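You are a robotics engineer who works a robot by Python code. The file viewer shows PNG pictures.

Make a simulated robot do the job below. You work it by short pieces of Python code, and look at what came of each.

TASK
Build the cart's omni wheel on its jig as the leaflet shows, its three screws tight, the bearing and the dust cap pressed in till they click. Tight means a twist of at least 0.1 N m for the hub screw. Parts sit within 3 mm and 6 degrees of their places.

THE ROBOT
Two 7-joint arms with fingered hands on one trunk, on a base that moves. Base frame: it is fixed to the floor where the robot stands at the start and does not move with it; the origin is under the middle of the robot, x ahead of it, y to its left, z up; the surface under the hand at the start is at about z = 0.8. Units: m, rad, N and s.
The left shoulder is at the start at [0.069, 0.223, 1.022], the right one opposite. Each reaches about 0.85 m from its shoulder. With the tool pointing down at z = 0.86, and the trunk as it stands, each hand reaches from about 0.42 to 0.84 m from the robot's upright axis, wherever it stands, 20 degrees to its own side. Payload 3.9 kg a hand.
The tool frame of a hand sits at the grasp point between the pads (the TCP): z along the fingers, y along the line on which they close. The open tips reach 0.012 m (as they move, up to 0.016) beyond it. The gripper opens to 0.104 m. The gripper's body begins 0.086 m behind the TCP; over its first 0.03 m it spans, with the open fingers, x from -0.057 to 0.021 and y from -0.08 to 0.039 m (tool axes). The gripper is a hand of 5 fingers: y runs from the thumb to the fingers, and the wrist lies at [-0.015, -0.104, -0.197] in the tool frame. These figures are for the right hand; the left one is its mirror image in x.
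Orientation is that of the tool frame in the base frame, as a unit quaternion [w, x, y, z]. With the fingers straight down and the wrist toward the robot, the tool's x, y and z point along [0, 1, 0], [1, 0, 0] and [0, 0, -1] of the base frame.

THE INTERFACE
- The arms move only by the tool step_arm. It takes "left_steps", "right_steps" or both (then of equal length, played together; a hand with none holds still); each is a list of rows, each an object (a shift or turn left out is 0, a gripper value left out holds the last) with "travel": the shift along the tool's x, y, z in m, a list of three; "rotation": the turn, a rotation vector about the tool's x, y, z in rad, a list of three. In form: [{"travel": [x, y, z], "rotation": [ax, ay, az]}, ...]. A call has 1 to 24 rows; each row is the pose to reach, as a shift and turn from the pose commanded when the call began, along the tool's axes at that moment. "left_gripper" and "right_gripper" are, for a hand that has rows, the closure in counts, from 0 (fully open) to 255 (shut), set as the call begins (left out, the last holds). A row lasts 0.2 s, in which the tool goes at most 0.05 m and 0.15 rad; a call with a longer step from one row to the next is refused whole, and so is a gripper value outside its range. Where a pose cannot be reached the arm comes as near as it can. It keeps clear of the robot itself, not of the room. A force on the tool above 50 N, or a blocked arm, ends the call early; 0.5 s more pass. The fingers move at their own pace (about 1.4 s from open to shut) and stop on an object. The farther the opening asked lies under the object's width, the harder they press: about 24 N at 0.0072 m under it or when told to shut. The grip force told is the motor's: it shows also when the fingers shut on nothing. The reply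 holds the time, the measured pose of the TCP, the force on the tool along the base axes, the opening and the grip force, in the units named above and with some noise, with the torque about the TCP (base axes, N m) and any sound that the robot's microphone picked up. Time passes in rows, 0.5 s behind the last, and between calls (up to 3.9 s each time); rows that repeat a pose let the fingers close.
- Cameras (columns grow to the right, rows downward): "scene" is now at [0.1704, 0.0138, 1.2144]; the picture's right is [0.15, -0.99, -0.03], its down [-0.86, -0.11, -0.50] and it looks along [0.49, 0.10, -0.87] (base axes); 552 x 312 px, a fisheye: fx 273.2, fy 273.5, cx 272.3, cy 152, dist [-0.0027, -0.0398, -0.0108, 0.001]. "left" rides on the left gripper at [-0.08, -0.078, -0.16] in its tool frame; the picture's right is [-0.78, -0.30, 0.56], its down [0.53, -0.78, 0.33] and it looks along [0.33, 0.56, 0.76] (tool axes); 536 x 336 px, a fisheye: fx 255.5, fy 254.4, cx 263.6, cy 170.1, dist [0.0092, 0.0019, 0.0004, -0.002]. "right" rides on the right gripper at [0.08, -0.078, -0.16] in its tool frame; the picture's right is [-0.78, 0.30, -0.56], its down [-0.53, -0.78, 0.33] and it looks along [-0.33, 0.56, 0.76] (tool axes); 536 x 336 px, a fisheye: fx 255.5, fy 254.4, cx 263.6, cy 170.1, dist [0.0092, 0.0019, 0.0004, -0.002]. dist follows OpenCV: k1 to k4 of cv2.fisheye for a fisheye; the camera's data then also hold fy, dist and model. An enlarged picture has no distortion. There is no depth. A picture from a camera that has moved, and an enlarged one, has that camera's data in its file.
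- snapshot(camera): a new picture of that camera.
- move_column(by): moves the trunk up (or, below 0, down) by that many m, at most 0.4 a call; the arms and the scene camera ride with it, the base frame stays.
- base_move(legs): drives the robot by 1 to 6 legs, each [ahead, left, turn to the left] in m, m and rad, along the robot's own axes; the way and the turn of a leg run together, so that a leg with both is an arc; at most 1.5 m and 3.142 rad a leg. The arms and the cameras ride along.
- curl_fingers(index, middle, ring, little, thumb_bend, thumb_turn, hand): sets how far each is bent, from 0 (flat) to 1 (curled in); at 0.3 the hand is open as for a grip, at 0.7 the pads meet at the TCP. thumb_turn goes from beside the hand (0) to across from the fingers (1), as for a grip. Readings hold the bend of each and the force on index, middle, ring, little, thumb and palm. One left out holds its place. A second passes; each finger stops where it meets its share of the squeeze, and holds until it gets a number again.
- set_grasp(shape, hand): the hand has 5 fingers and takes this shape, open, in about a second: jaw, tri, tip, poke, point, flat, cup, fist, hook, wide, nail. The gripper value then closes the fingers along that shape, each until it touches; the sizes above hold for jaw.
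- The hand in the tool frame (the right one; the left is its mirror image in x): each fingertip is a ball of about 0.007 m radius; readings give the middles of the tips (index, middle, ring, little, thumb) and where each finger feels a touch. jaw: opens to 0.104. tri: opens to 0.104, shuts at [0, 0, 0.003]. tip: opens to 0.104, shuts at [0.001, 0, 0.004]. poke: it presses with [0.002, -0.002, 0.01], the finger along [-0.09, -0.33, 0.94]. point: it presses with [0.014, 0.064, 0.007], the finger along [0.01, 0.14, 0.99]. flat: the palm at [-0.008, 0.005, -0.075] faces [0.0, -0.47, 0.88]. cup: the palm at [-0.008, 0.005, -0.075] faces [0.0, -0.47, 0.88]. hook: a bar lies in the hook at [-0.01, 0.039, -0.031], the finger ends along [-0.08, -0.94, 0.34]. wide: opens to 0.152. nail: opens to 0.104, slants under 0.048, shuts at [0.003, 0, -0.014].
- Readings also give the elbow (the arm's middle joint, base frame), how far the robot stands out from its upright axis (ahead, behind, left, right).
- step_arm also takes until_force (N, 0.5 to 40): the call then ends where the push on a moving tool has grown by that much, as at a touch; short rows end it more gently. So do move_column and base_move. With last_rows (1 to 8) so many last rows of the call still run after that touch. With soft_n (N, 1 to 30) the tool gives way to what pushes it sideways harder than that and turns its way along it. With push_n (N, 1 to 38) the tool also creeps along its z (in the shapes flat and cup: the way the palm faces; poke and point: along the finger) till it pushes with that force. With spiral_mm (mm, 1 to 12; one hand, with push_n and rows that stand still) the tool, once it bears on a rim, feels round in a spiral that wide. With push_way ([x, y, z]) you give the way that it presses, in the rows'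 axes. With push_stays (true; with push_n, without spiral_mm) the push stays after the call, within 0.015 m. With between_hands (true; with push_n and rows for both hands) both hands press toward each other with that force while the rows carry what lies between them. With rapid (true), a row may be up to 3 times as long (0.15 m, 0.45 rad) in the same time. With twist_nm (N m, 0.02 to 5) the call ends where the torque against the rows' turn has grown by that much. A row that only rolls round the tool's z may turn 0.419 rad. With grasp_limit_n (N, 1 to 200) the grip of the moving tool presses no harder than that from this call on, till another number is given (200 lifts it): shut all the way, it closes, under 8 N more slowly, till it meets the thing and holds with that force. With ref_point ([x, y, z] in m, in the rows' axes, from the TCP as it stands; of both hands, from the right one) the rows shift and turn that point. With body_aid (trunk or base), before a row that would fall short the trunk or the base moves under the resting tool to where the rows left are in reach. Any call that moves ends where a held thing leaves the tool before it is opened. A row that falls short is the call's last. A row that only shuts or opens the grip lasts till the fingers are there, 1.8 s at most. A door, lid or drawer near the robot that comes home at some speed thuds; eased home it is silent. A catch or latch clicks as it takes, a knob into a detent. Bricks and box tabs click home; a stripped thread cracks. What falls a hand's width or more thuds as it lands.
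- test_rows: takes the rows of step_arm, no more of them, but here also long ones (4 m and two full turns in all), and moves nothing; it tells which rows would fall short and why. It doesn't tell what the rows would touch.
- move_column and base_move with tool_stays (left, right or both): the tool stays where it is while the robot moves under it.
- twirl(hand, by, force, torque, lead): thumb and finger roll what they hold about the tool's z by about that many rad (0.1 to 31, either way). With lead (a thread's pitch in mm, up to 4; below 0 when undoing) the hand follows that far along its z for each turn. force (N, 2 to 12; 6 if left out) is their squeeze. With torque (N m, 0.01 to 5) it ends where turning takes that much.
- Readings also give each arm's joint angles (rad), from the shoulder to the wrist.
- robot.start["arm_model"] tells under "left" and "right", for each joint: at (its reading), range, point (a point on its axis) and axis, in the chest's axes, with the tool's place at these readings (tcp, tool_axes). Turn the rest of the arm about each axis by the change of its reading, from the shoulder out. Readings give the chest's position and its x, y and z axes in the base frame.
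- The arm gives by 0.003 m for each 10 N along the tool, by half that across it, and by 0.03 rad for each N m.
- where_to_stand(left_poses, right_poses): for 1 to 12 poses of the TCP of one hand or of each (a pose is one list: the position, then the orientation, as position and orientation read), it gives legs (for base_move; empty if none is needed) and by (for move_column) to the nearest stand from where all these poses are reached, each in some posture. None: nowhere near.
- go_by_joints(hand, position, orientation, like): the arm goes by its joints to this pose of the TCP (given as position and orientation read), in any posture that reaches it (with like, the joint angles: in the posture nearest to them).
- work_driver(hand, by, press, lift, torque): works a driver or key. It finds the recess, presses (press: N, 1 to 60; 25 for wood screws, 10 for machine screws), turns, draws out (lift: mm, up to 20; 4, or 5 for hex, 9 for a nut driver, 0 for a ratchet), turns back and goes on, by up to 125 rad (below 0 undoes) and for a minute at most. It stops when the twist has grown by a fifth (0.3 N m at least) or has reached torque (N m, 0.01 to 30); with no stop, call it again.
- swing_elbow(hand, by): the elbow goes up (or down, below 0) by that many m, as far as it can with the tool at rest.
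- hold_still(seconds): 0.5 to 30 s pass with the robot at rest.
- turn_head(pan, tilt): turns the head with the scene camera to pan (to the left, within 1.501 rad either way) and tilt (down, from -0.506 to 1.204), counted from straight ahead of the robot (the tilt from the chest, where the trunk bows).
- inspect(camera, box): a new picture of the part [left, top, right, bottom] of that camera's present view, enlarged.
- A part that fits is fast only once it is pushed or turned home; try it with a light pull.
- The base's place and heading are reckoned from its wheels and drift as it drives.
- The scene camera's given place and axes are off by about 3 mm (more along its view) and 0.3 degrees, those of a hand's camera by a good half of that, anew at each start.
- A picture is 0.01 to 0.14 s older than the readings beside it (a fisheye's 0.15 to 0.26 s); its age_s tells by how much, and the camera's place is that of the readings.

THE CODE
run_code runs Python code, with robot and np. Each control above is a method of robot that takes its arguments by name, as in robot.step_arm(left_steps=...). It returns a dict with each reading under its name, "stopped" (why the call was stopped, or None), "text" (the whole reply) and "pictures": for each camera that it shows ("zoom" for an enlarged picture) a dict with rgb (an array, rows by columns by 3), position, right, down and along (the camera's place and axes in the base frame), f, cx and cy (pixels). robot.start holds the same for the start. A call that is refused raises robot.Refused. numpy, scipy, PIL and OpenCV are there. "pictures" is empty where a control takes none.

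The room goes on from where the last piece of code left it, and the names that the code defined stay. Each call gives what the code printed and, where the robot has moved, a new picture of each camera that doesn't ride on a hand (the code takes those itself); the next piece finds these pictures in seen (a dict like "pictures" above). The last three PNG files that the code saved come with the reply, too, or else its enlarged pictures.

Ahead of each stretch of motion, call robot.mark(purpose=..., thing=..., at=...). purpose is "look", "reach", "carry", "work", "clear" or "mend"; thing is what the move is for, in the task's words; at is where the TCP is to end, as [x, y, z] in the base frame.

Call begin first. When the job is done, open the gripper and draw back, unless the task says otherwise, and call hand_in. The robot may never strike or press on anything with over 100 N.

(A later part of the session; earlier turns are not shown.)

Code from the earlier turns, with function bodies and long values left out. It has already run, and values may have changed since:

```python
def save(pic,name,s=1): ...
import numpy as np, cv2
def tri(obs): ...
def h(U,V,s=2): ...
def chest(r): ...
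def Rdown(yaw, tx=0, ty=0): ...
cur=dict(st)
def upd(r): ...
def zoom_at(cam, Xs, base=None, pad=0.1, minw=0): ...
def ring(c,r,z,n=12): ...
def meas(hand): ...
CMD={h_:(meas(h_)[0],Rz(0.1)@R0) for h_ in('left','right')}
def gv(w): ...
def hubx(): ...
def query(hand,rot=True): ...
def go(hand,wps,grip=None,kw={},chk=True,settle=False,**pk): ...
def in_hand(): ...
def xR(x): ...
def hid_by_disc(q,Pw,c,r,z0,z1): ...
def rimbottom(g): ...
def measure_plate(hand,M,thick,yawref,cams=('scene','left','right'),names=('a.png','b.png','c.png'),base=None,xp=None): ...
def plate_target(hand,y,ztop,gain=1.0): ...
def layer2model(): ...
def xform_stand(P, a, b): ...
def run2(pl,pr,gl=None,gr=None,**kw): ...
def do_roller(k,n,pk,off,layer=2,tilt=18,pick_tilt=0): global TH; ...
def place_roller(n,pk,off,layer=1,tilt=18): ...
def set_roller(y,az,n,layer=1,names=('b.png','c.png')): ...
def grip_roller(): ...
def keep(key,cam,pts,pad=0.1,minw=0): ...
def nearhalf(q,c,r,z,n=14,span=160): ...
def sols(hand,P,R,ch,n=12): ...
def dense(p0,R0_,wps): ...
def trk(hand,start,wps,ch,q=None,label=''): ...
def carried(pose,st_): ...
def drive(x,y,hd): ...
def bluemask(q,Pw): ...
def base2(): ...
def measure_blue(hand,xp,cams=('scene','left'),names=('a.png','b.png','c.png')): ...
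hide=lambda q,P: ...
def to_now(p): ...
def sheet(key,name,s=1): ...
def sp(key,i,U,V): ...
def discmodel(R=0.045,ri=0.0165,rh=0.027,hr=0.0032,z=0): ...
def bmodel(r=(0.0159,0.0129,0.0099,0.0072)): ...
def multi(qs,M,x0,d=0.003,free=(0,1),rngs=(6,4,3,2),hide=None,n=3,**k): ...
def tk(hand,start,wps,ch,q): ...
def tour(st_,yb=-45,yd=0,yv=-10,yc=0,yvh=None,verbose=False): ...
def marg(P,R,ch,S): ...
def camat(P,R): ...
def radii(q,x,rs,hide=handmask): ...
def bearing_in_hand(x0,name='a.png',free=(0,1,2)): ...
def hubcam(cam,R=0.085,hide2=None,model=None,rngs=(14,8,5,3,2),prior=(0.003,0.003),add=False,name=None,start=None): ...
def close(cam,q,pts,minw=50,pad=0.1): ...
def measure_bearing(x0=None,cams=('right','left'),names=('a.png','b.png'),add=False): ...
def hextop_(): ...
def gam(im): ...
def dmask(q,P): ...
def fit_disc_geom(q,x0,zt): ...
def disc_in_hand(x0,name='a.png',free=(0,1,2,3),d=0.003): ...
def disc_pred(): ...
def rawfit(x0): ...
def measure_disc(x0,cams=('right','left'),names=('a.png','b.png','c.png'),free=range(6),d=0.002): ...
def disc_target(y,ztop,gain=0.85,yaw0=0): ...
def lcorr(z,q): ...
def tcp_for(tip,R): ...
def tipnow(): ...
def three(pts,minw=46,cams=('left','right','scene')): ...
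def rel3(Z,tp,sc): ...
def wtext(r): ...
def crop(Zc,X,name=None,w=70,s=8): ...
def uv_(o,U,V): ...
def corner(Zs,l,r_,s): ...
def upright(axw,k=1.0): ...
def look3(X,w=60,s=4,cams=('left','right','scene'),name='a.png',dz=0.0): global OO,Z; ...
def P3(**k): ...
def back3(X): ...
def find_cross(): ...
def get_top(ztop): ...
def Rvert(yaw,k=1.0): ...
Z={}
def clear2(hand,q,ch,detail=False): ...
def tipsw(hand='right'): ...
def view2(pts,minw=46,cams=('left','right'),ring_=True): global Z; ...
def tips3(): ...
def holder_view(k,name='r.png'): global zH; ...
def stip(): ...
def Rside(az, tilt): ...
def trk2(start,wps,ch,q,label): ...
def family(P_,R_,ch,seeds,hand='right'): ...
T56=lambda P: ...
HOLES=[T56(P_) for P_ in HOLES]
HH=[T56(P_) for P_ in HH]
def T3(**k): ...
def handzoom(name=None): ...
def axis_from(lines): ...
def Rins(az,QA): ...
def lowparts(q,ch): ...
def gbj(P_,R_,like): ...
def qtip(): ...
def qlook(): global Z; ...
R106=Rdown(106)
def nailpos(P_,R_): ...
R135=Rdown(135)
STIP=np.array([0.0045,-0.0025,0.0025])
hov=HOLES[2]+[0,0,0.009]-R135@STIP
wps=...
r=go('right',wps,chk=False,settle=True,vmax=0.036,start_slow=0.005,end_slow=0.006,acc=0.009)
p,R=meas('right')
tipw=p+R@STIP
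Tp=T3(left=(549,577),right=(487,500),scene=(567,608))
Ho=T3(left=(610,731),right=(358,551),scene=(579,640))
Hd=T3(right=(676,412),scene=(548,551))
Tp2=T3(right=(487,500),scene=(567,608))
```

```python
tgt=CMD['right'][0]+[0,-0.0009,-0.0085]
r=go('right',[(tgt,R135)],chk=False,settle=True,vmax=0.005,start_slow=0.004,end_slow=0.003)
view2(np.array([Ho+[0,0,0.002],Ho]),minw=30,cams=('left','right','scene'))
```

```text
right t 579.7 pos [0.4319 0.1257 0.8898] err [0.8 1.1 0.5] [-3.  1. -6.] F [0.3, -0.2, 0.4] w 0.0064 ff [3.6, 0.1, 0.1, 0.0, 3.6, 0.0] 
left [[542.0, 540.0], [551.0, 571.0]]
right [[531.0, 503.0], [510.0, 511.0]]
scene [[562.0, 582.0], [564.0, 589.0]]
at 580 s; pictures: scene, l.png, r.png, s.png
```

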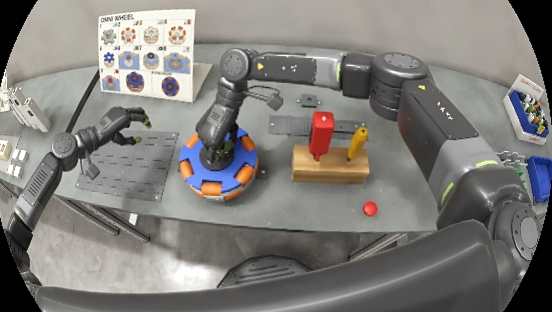

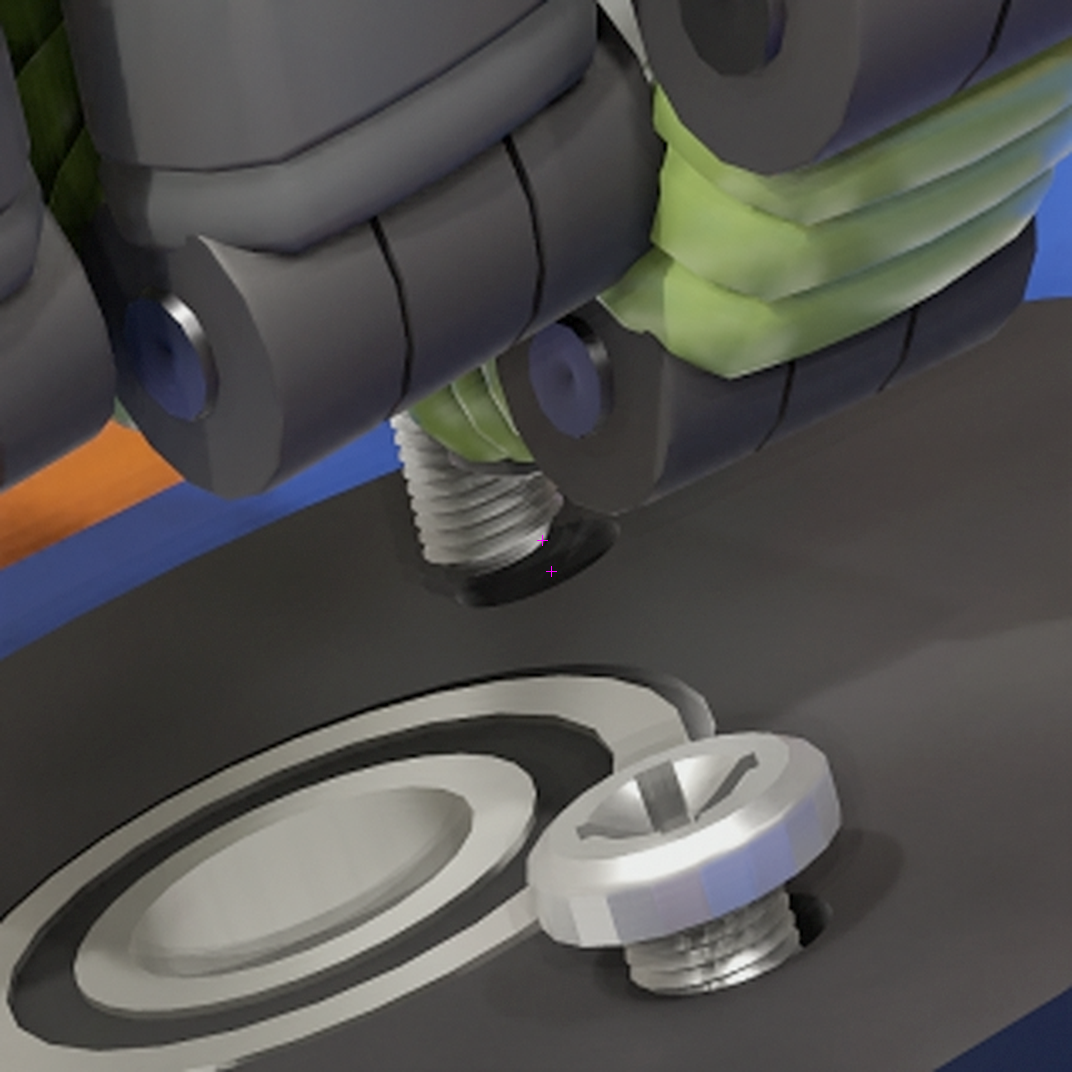

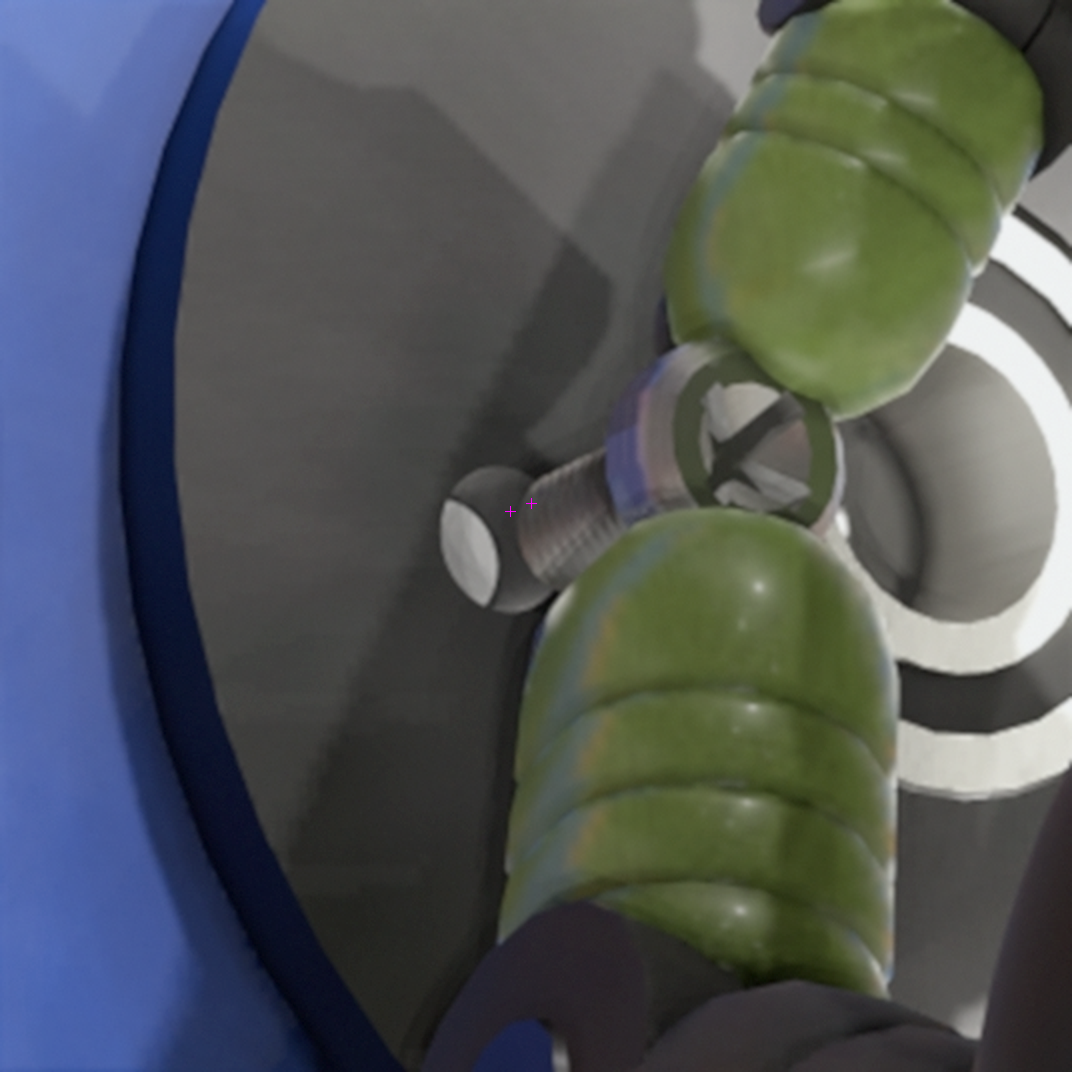

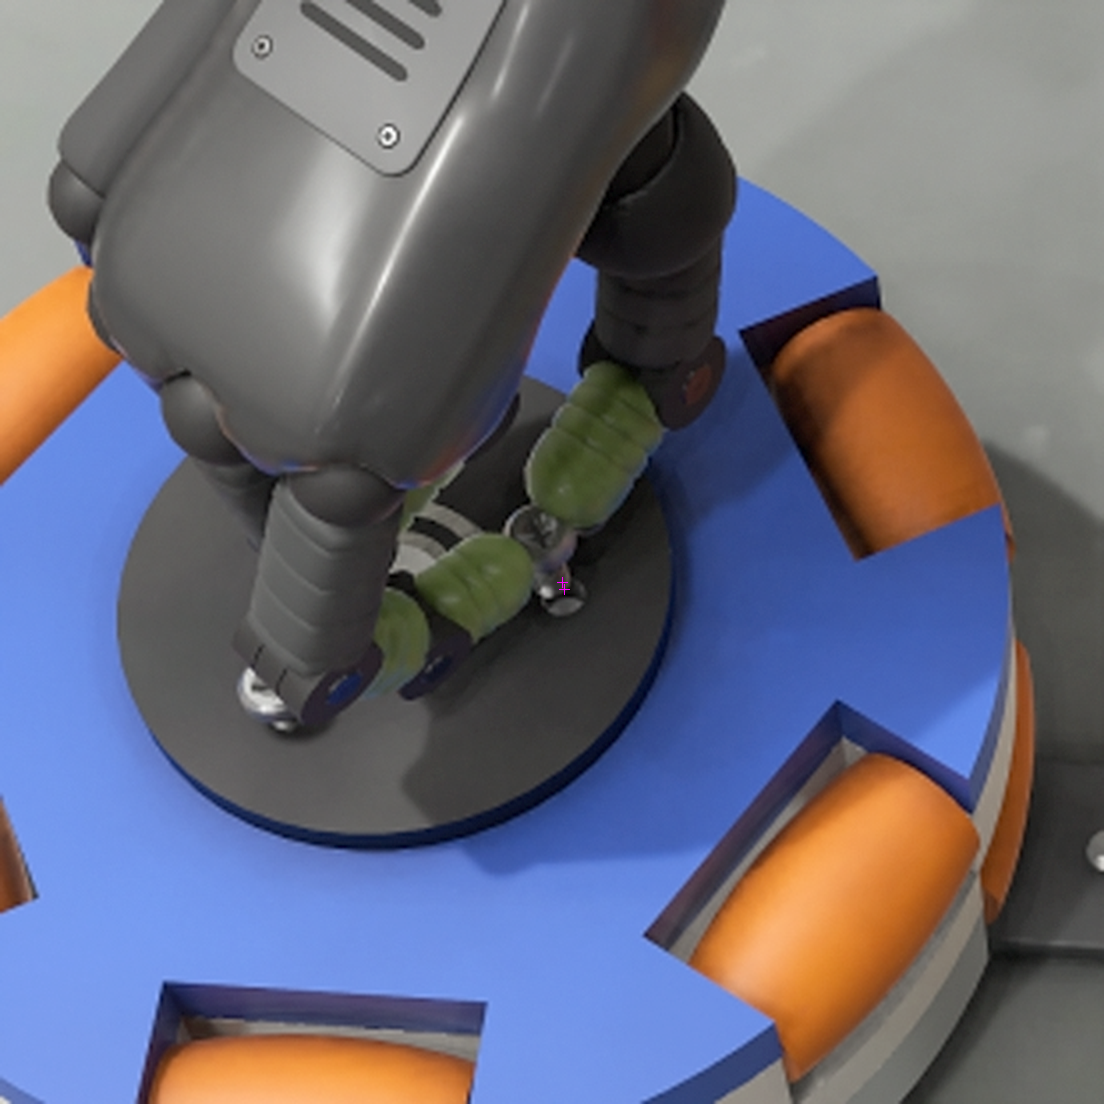

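```python
A=dict(left=(495,541),right=(567,527),scene=(553,584)); B=dict(left=(538,563),right=(505,539),scene=(564,595))
def dif(A,B,keys):
    a,_=tri([(Z[c_],*h(*A[c_])) for c_ in keys]); b,_=tri([(Z[c_],*h(*B[c_])) for c_ in keys]); return b-a
for ks in (('left','right','scene'),('left','right'),('left','scene')): print(ks,np.round(dif(A,B,ks)*1000,1))
```

```text
('left', 'right', 'scene') [-0.7 -1.5 -2.9]
('left', 'right') [-0.7 -1.7 -2.9]
('left', 'scene') [-0.9 -1.4 -2.7]
at 580 s; pictures: none, as the robot has not moved
```

```python
tgt=CMD['right'][0]+[-0.0009,-0.0017,-0.0015]
r=go('right',[(tgt,R135)],chk=False,settle=True,vmax=0.003,start_slow=0.002,end_slow=0.002)
view2(np.array([Ho+[0,0,0.002],Ho]),minw=30,cams=('left','right','scene'))
```

```text
right t 580.8 pos [0.4301 0.1236 0.8875] err [-0.1  0.7 -0.3] [-2. -1. -6.] F [-0.7, 0.0, -1.1] w 0.0064 ff [3.6, 0.0, 0.0, 0.0, 3.6, 0.0] 
left [[542.0, 540.0], [551.0, 572.0]]
right [[536.0, 495.0], [514.0, 503.0]]
scene [[562.0, 583.0], [564.0, 589.0]]
at 581 s; pictures: scene, l.png, r.png, s.png
```

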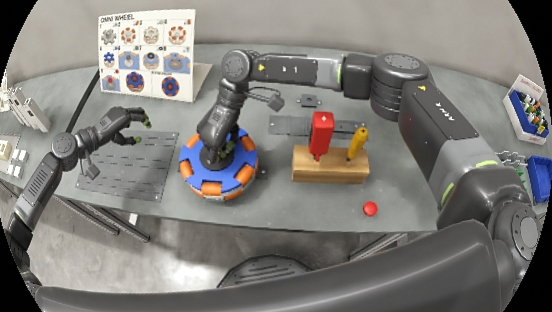

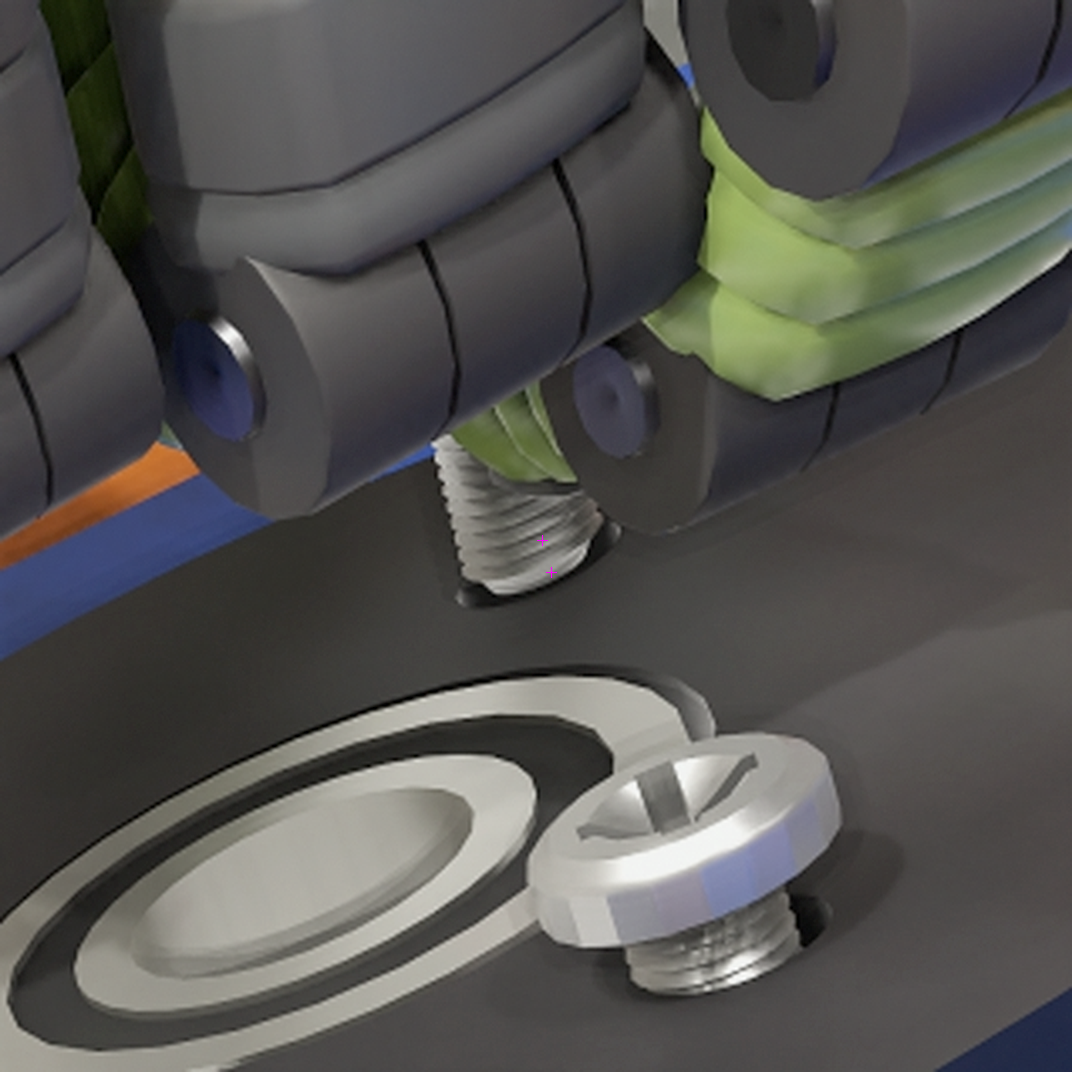

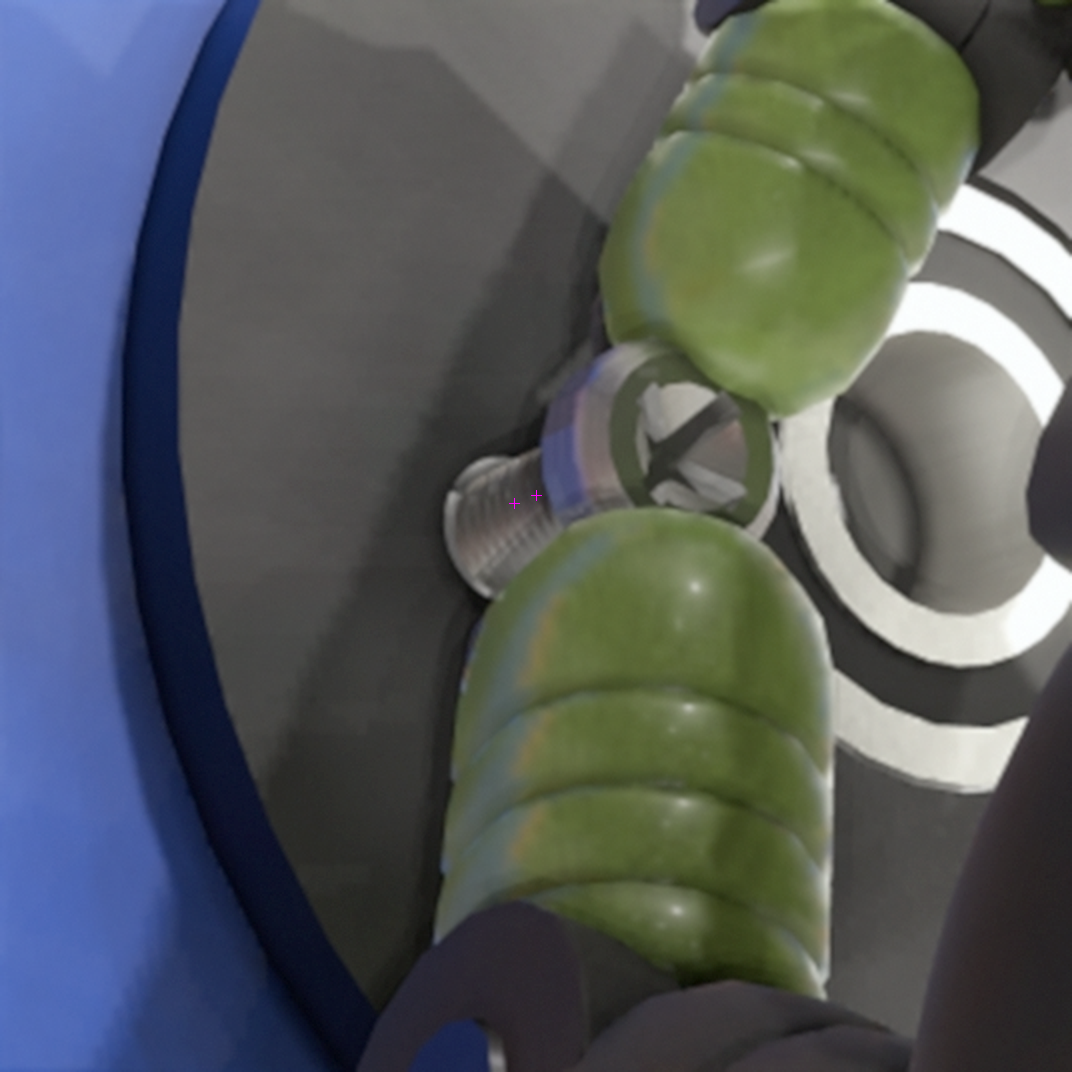

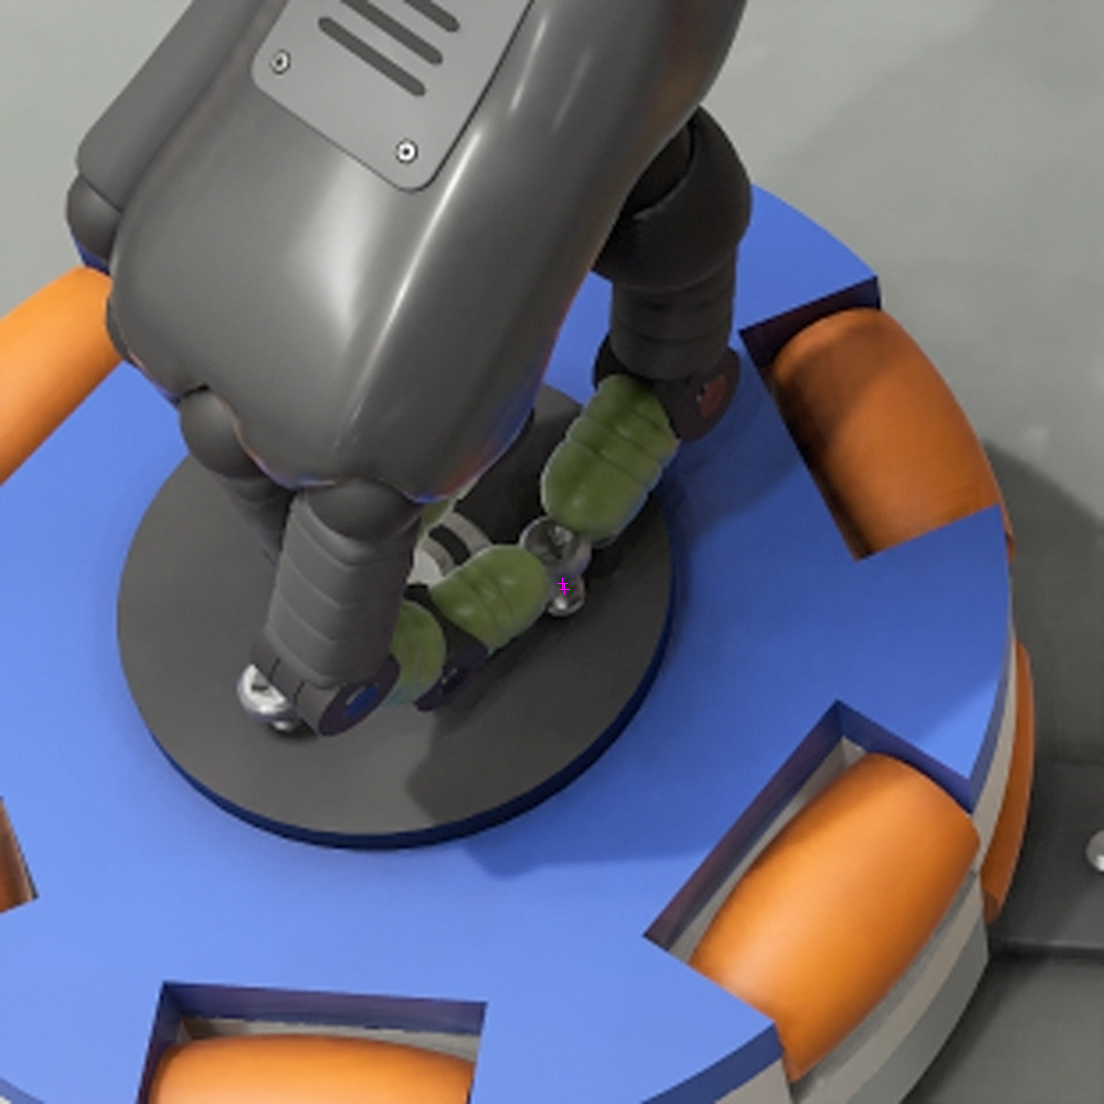

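```python
tgt=CMD['right'][0]+[0,0,-0.0065]
r=go('right',[(tgt,R135)],chk=False,vmax=0.002,start_slow=0.002,end_slow=0.001,kw=dict(until_force=1.5))
print(r['stopped'],r['right_touch'],r['right_finger forces'])
view2(np.array([Ho+[0,0,0.002],Ho]),minw=30,cams=('left','right'))
```

```text
right t 581.8 pos [0.4297 0.1232 0.8817] err [-0.5  0.3  0.4] [-2. -1. -6.] F [0.4, -0.5, -0.2] w 0.0064 ff [3.6, 0.0, 0.0, 0.0, 3.6, 0.1] 
None [[0.004, 0.0038, -0.0139], None, None, None, [0.0037, -0.0069, -0.0143]] [3.6, 0.0, 0.0, 0.0, 3.6, 0.1]
left [[542.0, 540.0], [551.0, 572.0]]
right [[527.0, 491.0], [504.0, 500.0]]
at 582 s; pictures: scene, l.png, r.png
```

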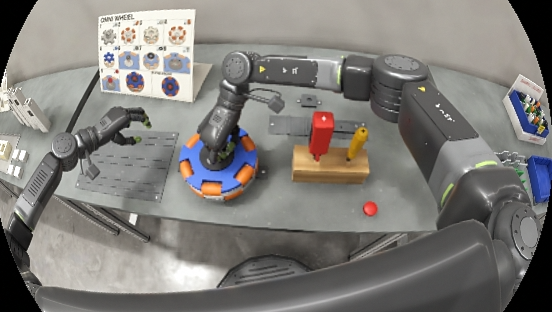

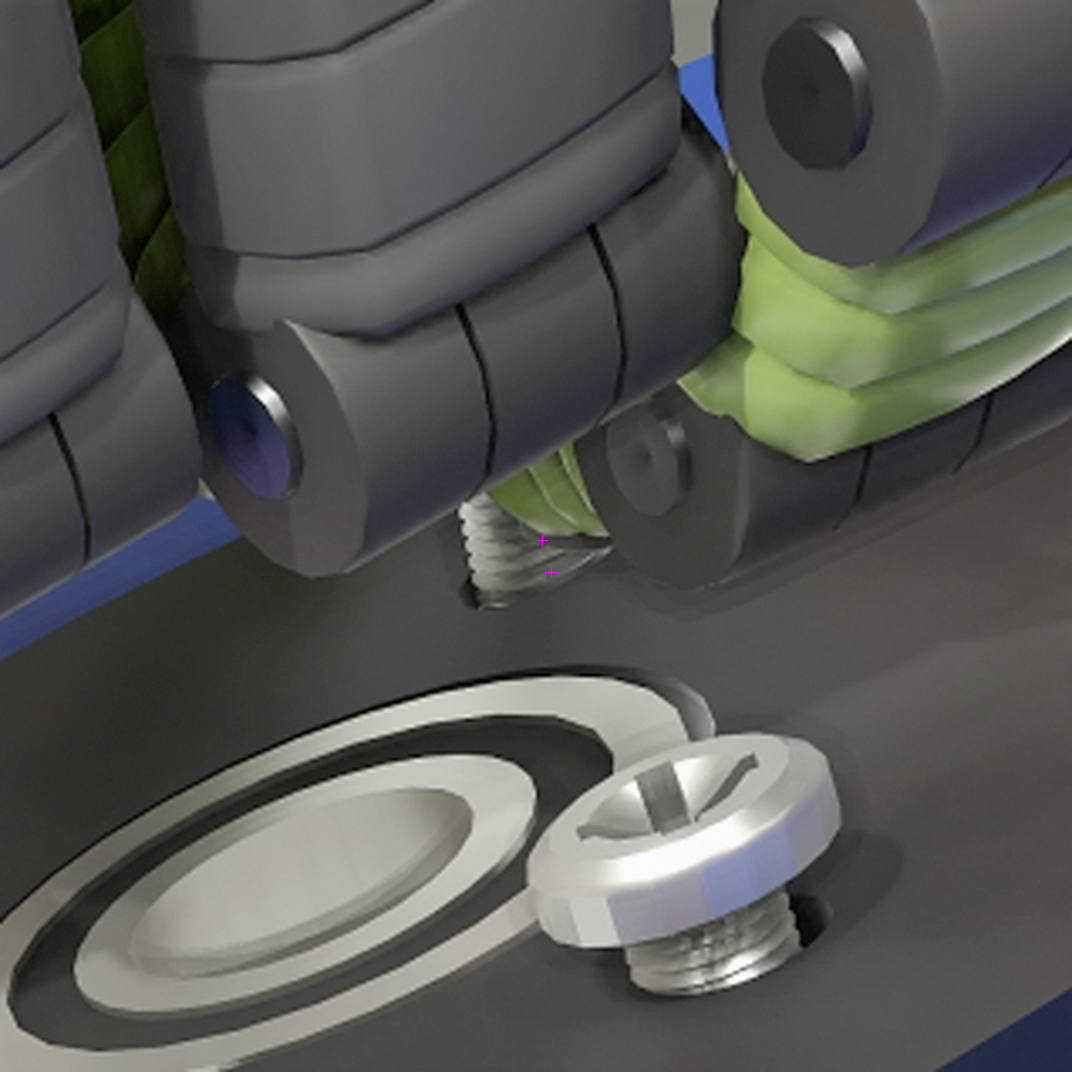

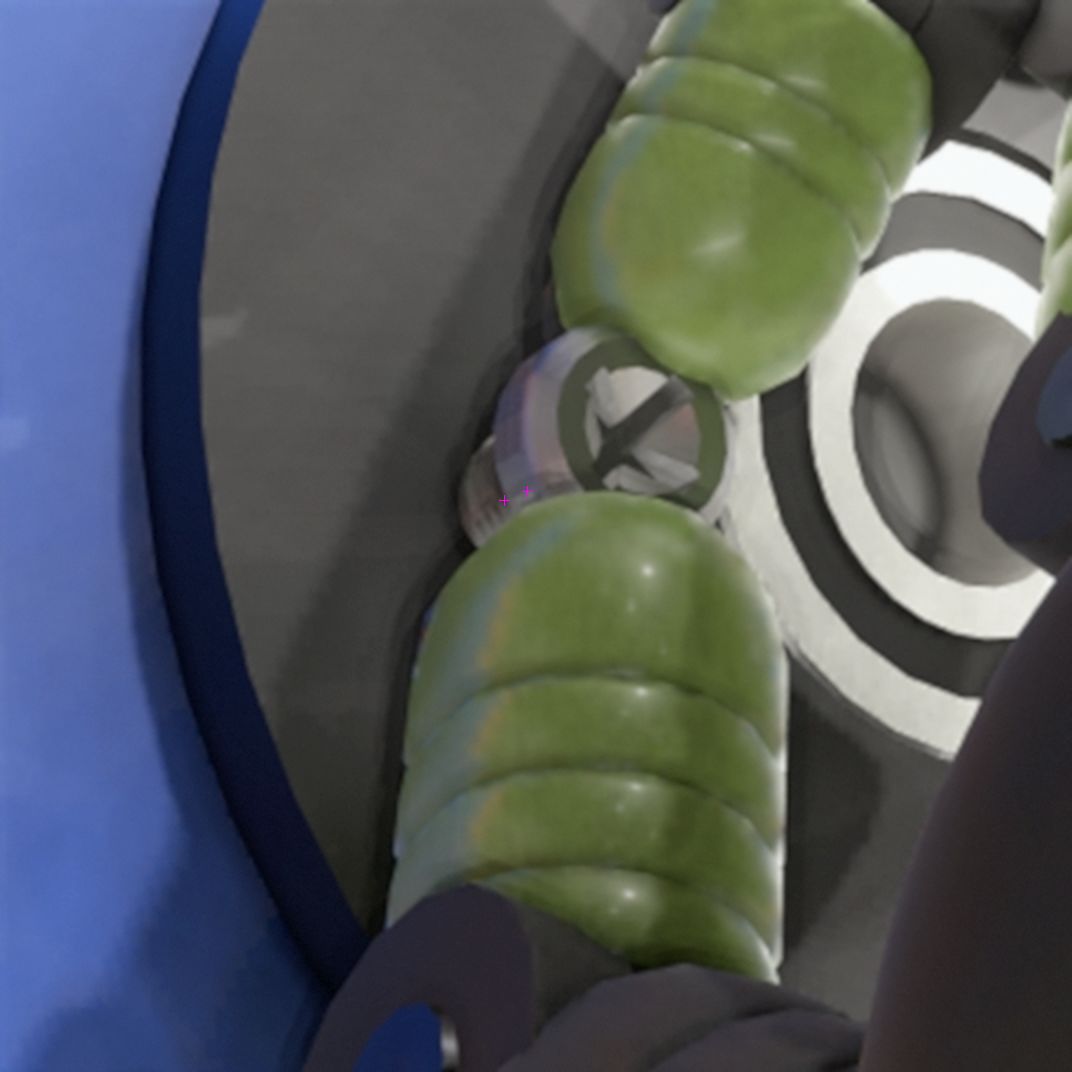

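```python
b2=np.array([0.5331,-0.2058,0.8055])+(HH[2]-HH[1])+R106@np.array([0.0005,-0.0007,0])
c=CMD['right'][0].copy()
wps=[(c+[0,0,0.04],R135,0.015),(np.array([0.52,0.05,0.95]),Rdown(125)),(b2+[0.025,0.05,0.125],Rdown(110)),(b2+[0,0,0.045],R106,0.02),(b2+[0,0,0.011],R106)]
q_=trk2(CMD['right'],wps,chest(cur),np.array(cur['right_joint angles']),'to3')
print(gv(0.024))
```

```text
to3        err 0.0000 marg 0.59 clear 53 fore [ 1.08  0.75 -1.5   0.77 -0.98  1.32  1.16] [ 0.29 -0.36  1.14]
196
at 582 s; pictures: none, as the robot has not moved
```

```python
robot.mark(purpose='clear',thing='second screw',at=[float(v) for v in c+[0,0,0.04]])
r=upd(robot.step_arm(right_steps=[{}],right_gripper=196)); print(r['right_grip_width'],r['right_finger forces'],r.get('heard'))
robot.mark(purpose='reach',thing='third screw',at=[float(v) for v in b2+[0,0,0.011]])
r=go('right',wps,chk=False,settle=True,vmax=0.042,start_slow=0.006,end_slow=0.006,acc=0.011)
print(r['stopped'],r.get('heard'))
pts=np.vstack([tipsw(), HH[2]+[0,0,0.0092]])
view2(pts,minw=46,cams=('right','scene'))
z=zoom_at('left',ring(hubx(),0.04,0.89),pad=0.01); save(z,'l.png',2)
```

```text
0.0242 [0.1, 0.0, 0.0, 0.0, 0.1, 0.2] None
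right t 587.5 pos [ 0.5236 -0.2504  0.8154] err [-0.9  0.4 -1.1] [ 0. -2.  4.] F [-0.3, 0.5, -0.6] w 0.024 ff [0.0, 0.0, 0.0, 0.0, 0.0, 0.1] 
None None
right [[629.0, 139.0], [404.0, 872.0], [440.0, 536.0]]
scene [[475.0, 644.0], [651.0, 574.0], [548.0, 631.0]]
at 588 s; pictures: scene, r.png, s.png, l.png
```

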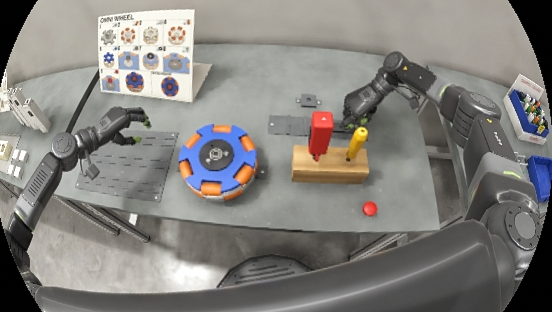

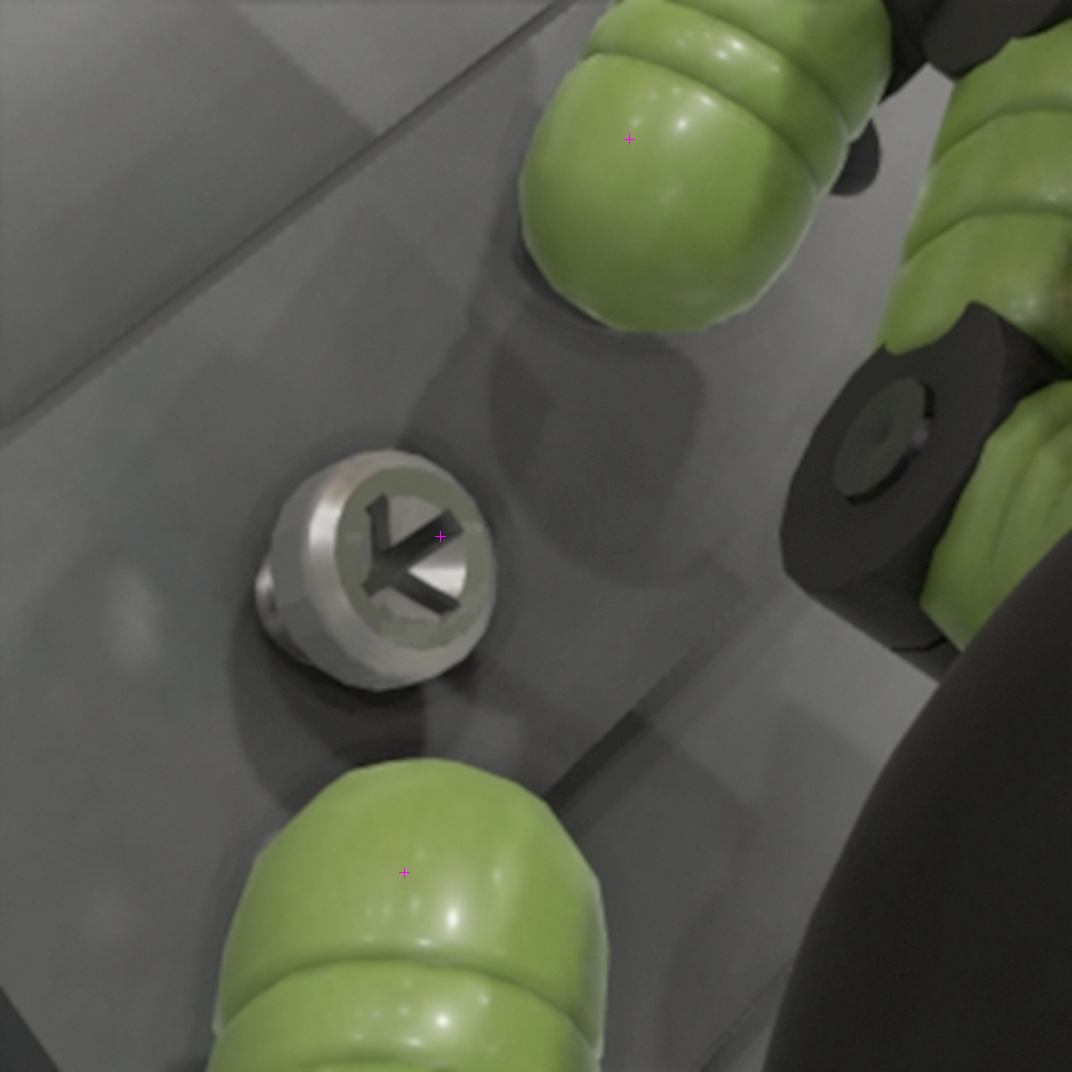

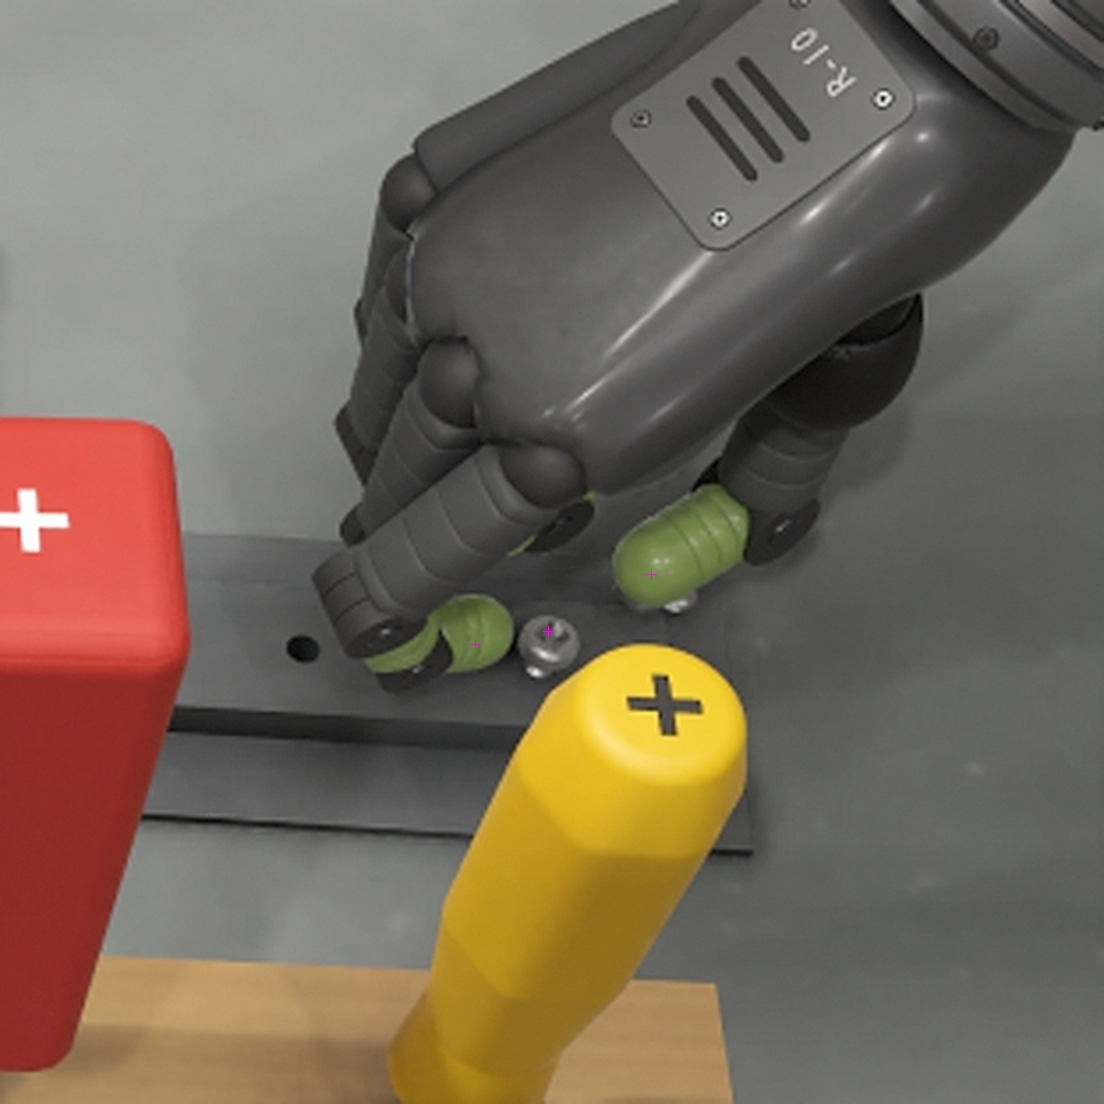

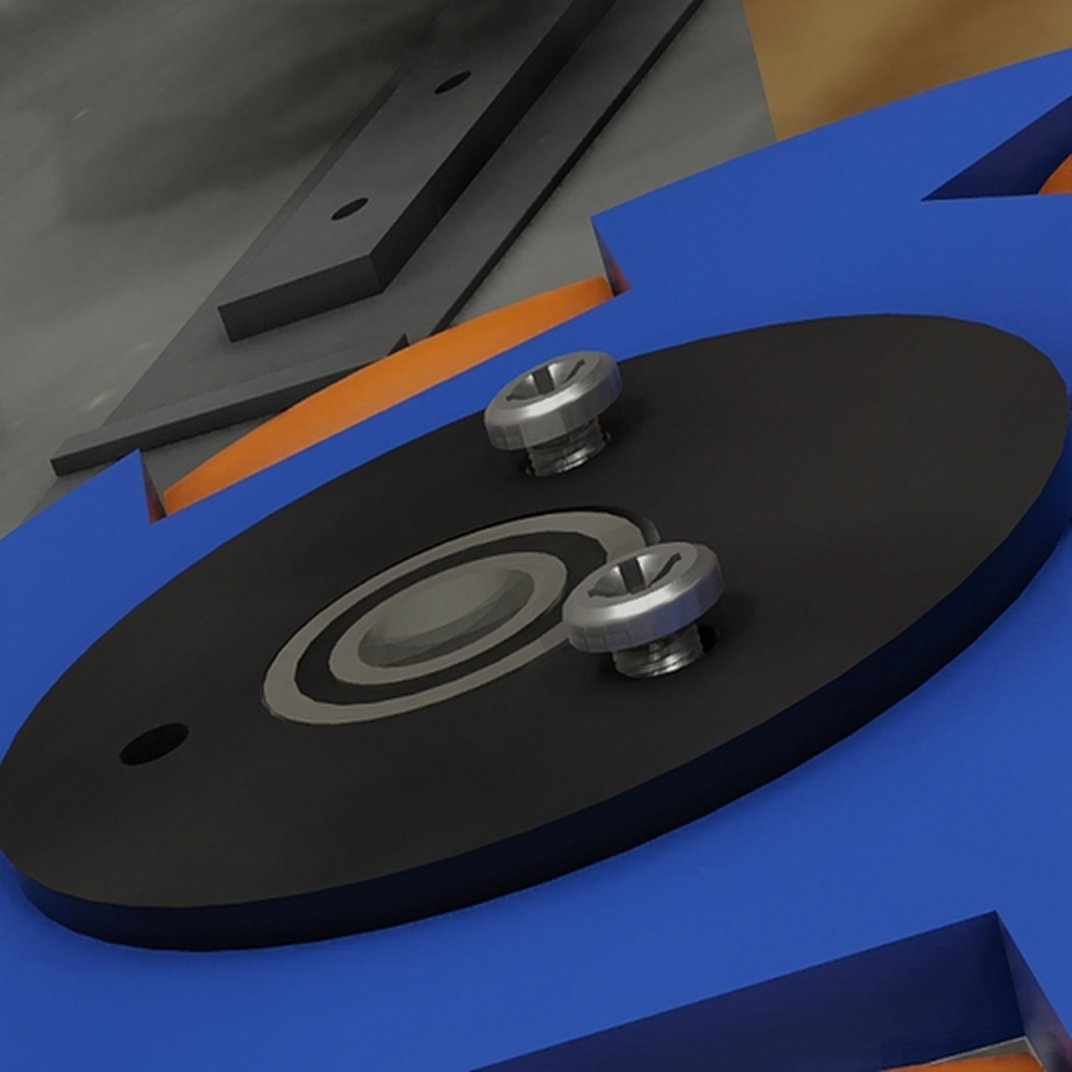

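```python
I=T3(right=(667,184),scene=(476,633)); Tm=T3(right=(414,950),scene=(650,570)); Hd=T3(right=(413,555),scene=(552,638))
Rr=R106; mid=(I+Tm)/2
print('mid-head (tool axes mm)',np.round(Rr.T@(mid-Hd)*1000,1))
print('idx',np.round(Rr.T@(I-Hd)*1000,1),'thumb',np.round(Rr.T@(Tm-Hd)*1000,1))
```

```text
[ 0.5173 -0.2334  0.83  ] [0.3 0.3]
[ 0.529  -0.2708  0.8284] [0.35 0.35]
[ 0.5212 -0.2519  0.8201] [0.27 0.27]
mid-head (tool axes mm) [-1.8 -0.7 -9.1]
idx [-1.3 18.9 -9.9] thumb [ -2.3 -20.3  -8.4]
at 588 s; pictures: none, as the robot has not moved
```

```python
tgt=CMD['right'][0]+Rr@np.array([0.0012,0.0015,0.0098])
robot.mark(purpose='reach',thing='third screw',at=[float(v) for v in tgt])
r=go('right',[(tgt,Rr)],chk=False,vmax=0.006,start_slow=0.005,end_slow=0.003,kw=dict(until_force=3))
print(r['stopped'],r['right_ft_force'])
r=upd(robot.step_arm(right_steps=[{}]*4,push_n=3)); print(r['right_position'],r['right_mean force'],r['right_finger forces'],r['right_touch'])
pq,Rq=query('right'); print(pq,CMD['right'][0]); CMD['right']=(pq,Rr)
pts=np.vstack([tipsw(), HH[2]+[0,0,0.0092]])
view2(pts,minw=46,cams=('right','scene'))
```

```text
right t 588.6 pos [ 0.5234 -0.2495  0.8073] err [0.5 0.2 0.6] [ 2. -2.  4.] F [0.4, -1.0, 1.0] w 0.024 ff [0.0, 0.0, 0.0, 0.0, 0.0, 0.0] 
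None [0.4, -1.0, 1.0]
[0.5229, -0.2484, 0.8054] [-0.3, 0.03, 2.58] [2.6, 0.0, 0.1, 0.1, 0.4, 0.1] [[0.006, 0.0155, -0.0065], None, None, None, [0.0017, -0.0201, -0.0068]]
[ 0.523  -0.2489  0.803 ] [ 0.5229 -0.2497  0.8067]
right [[626.0, 129.0], [405.0, 879.0], [525.0, 498.0]]
scene [[467.0, 639.0], [641.0, 569.0], [565.0, 599.0]]
at 590 s; pictures: scene, r.png, s.png
```

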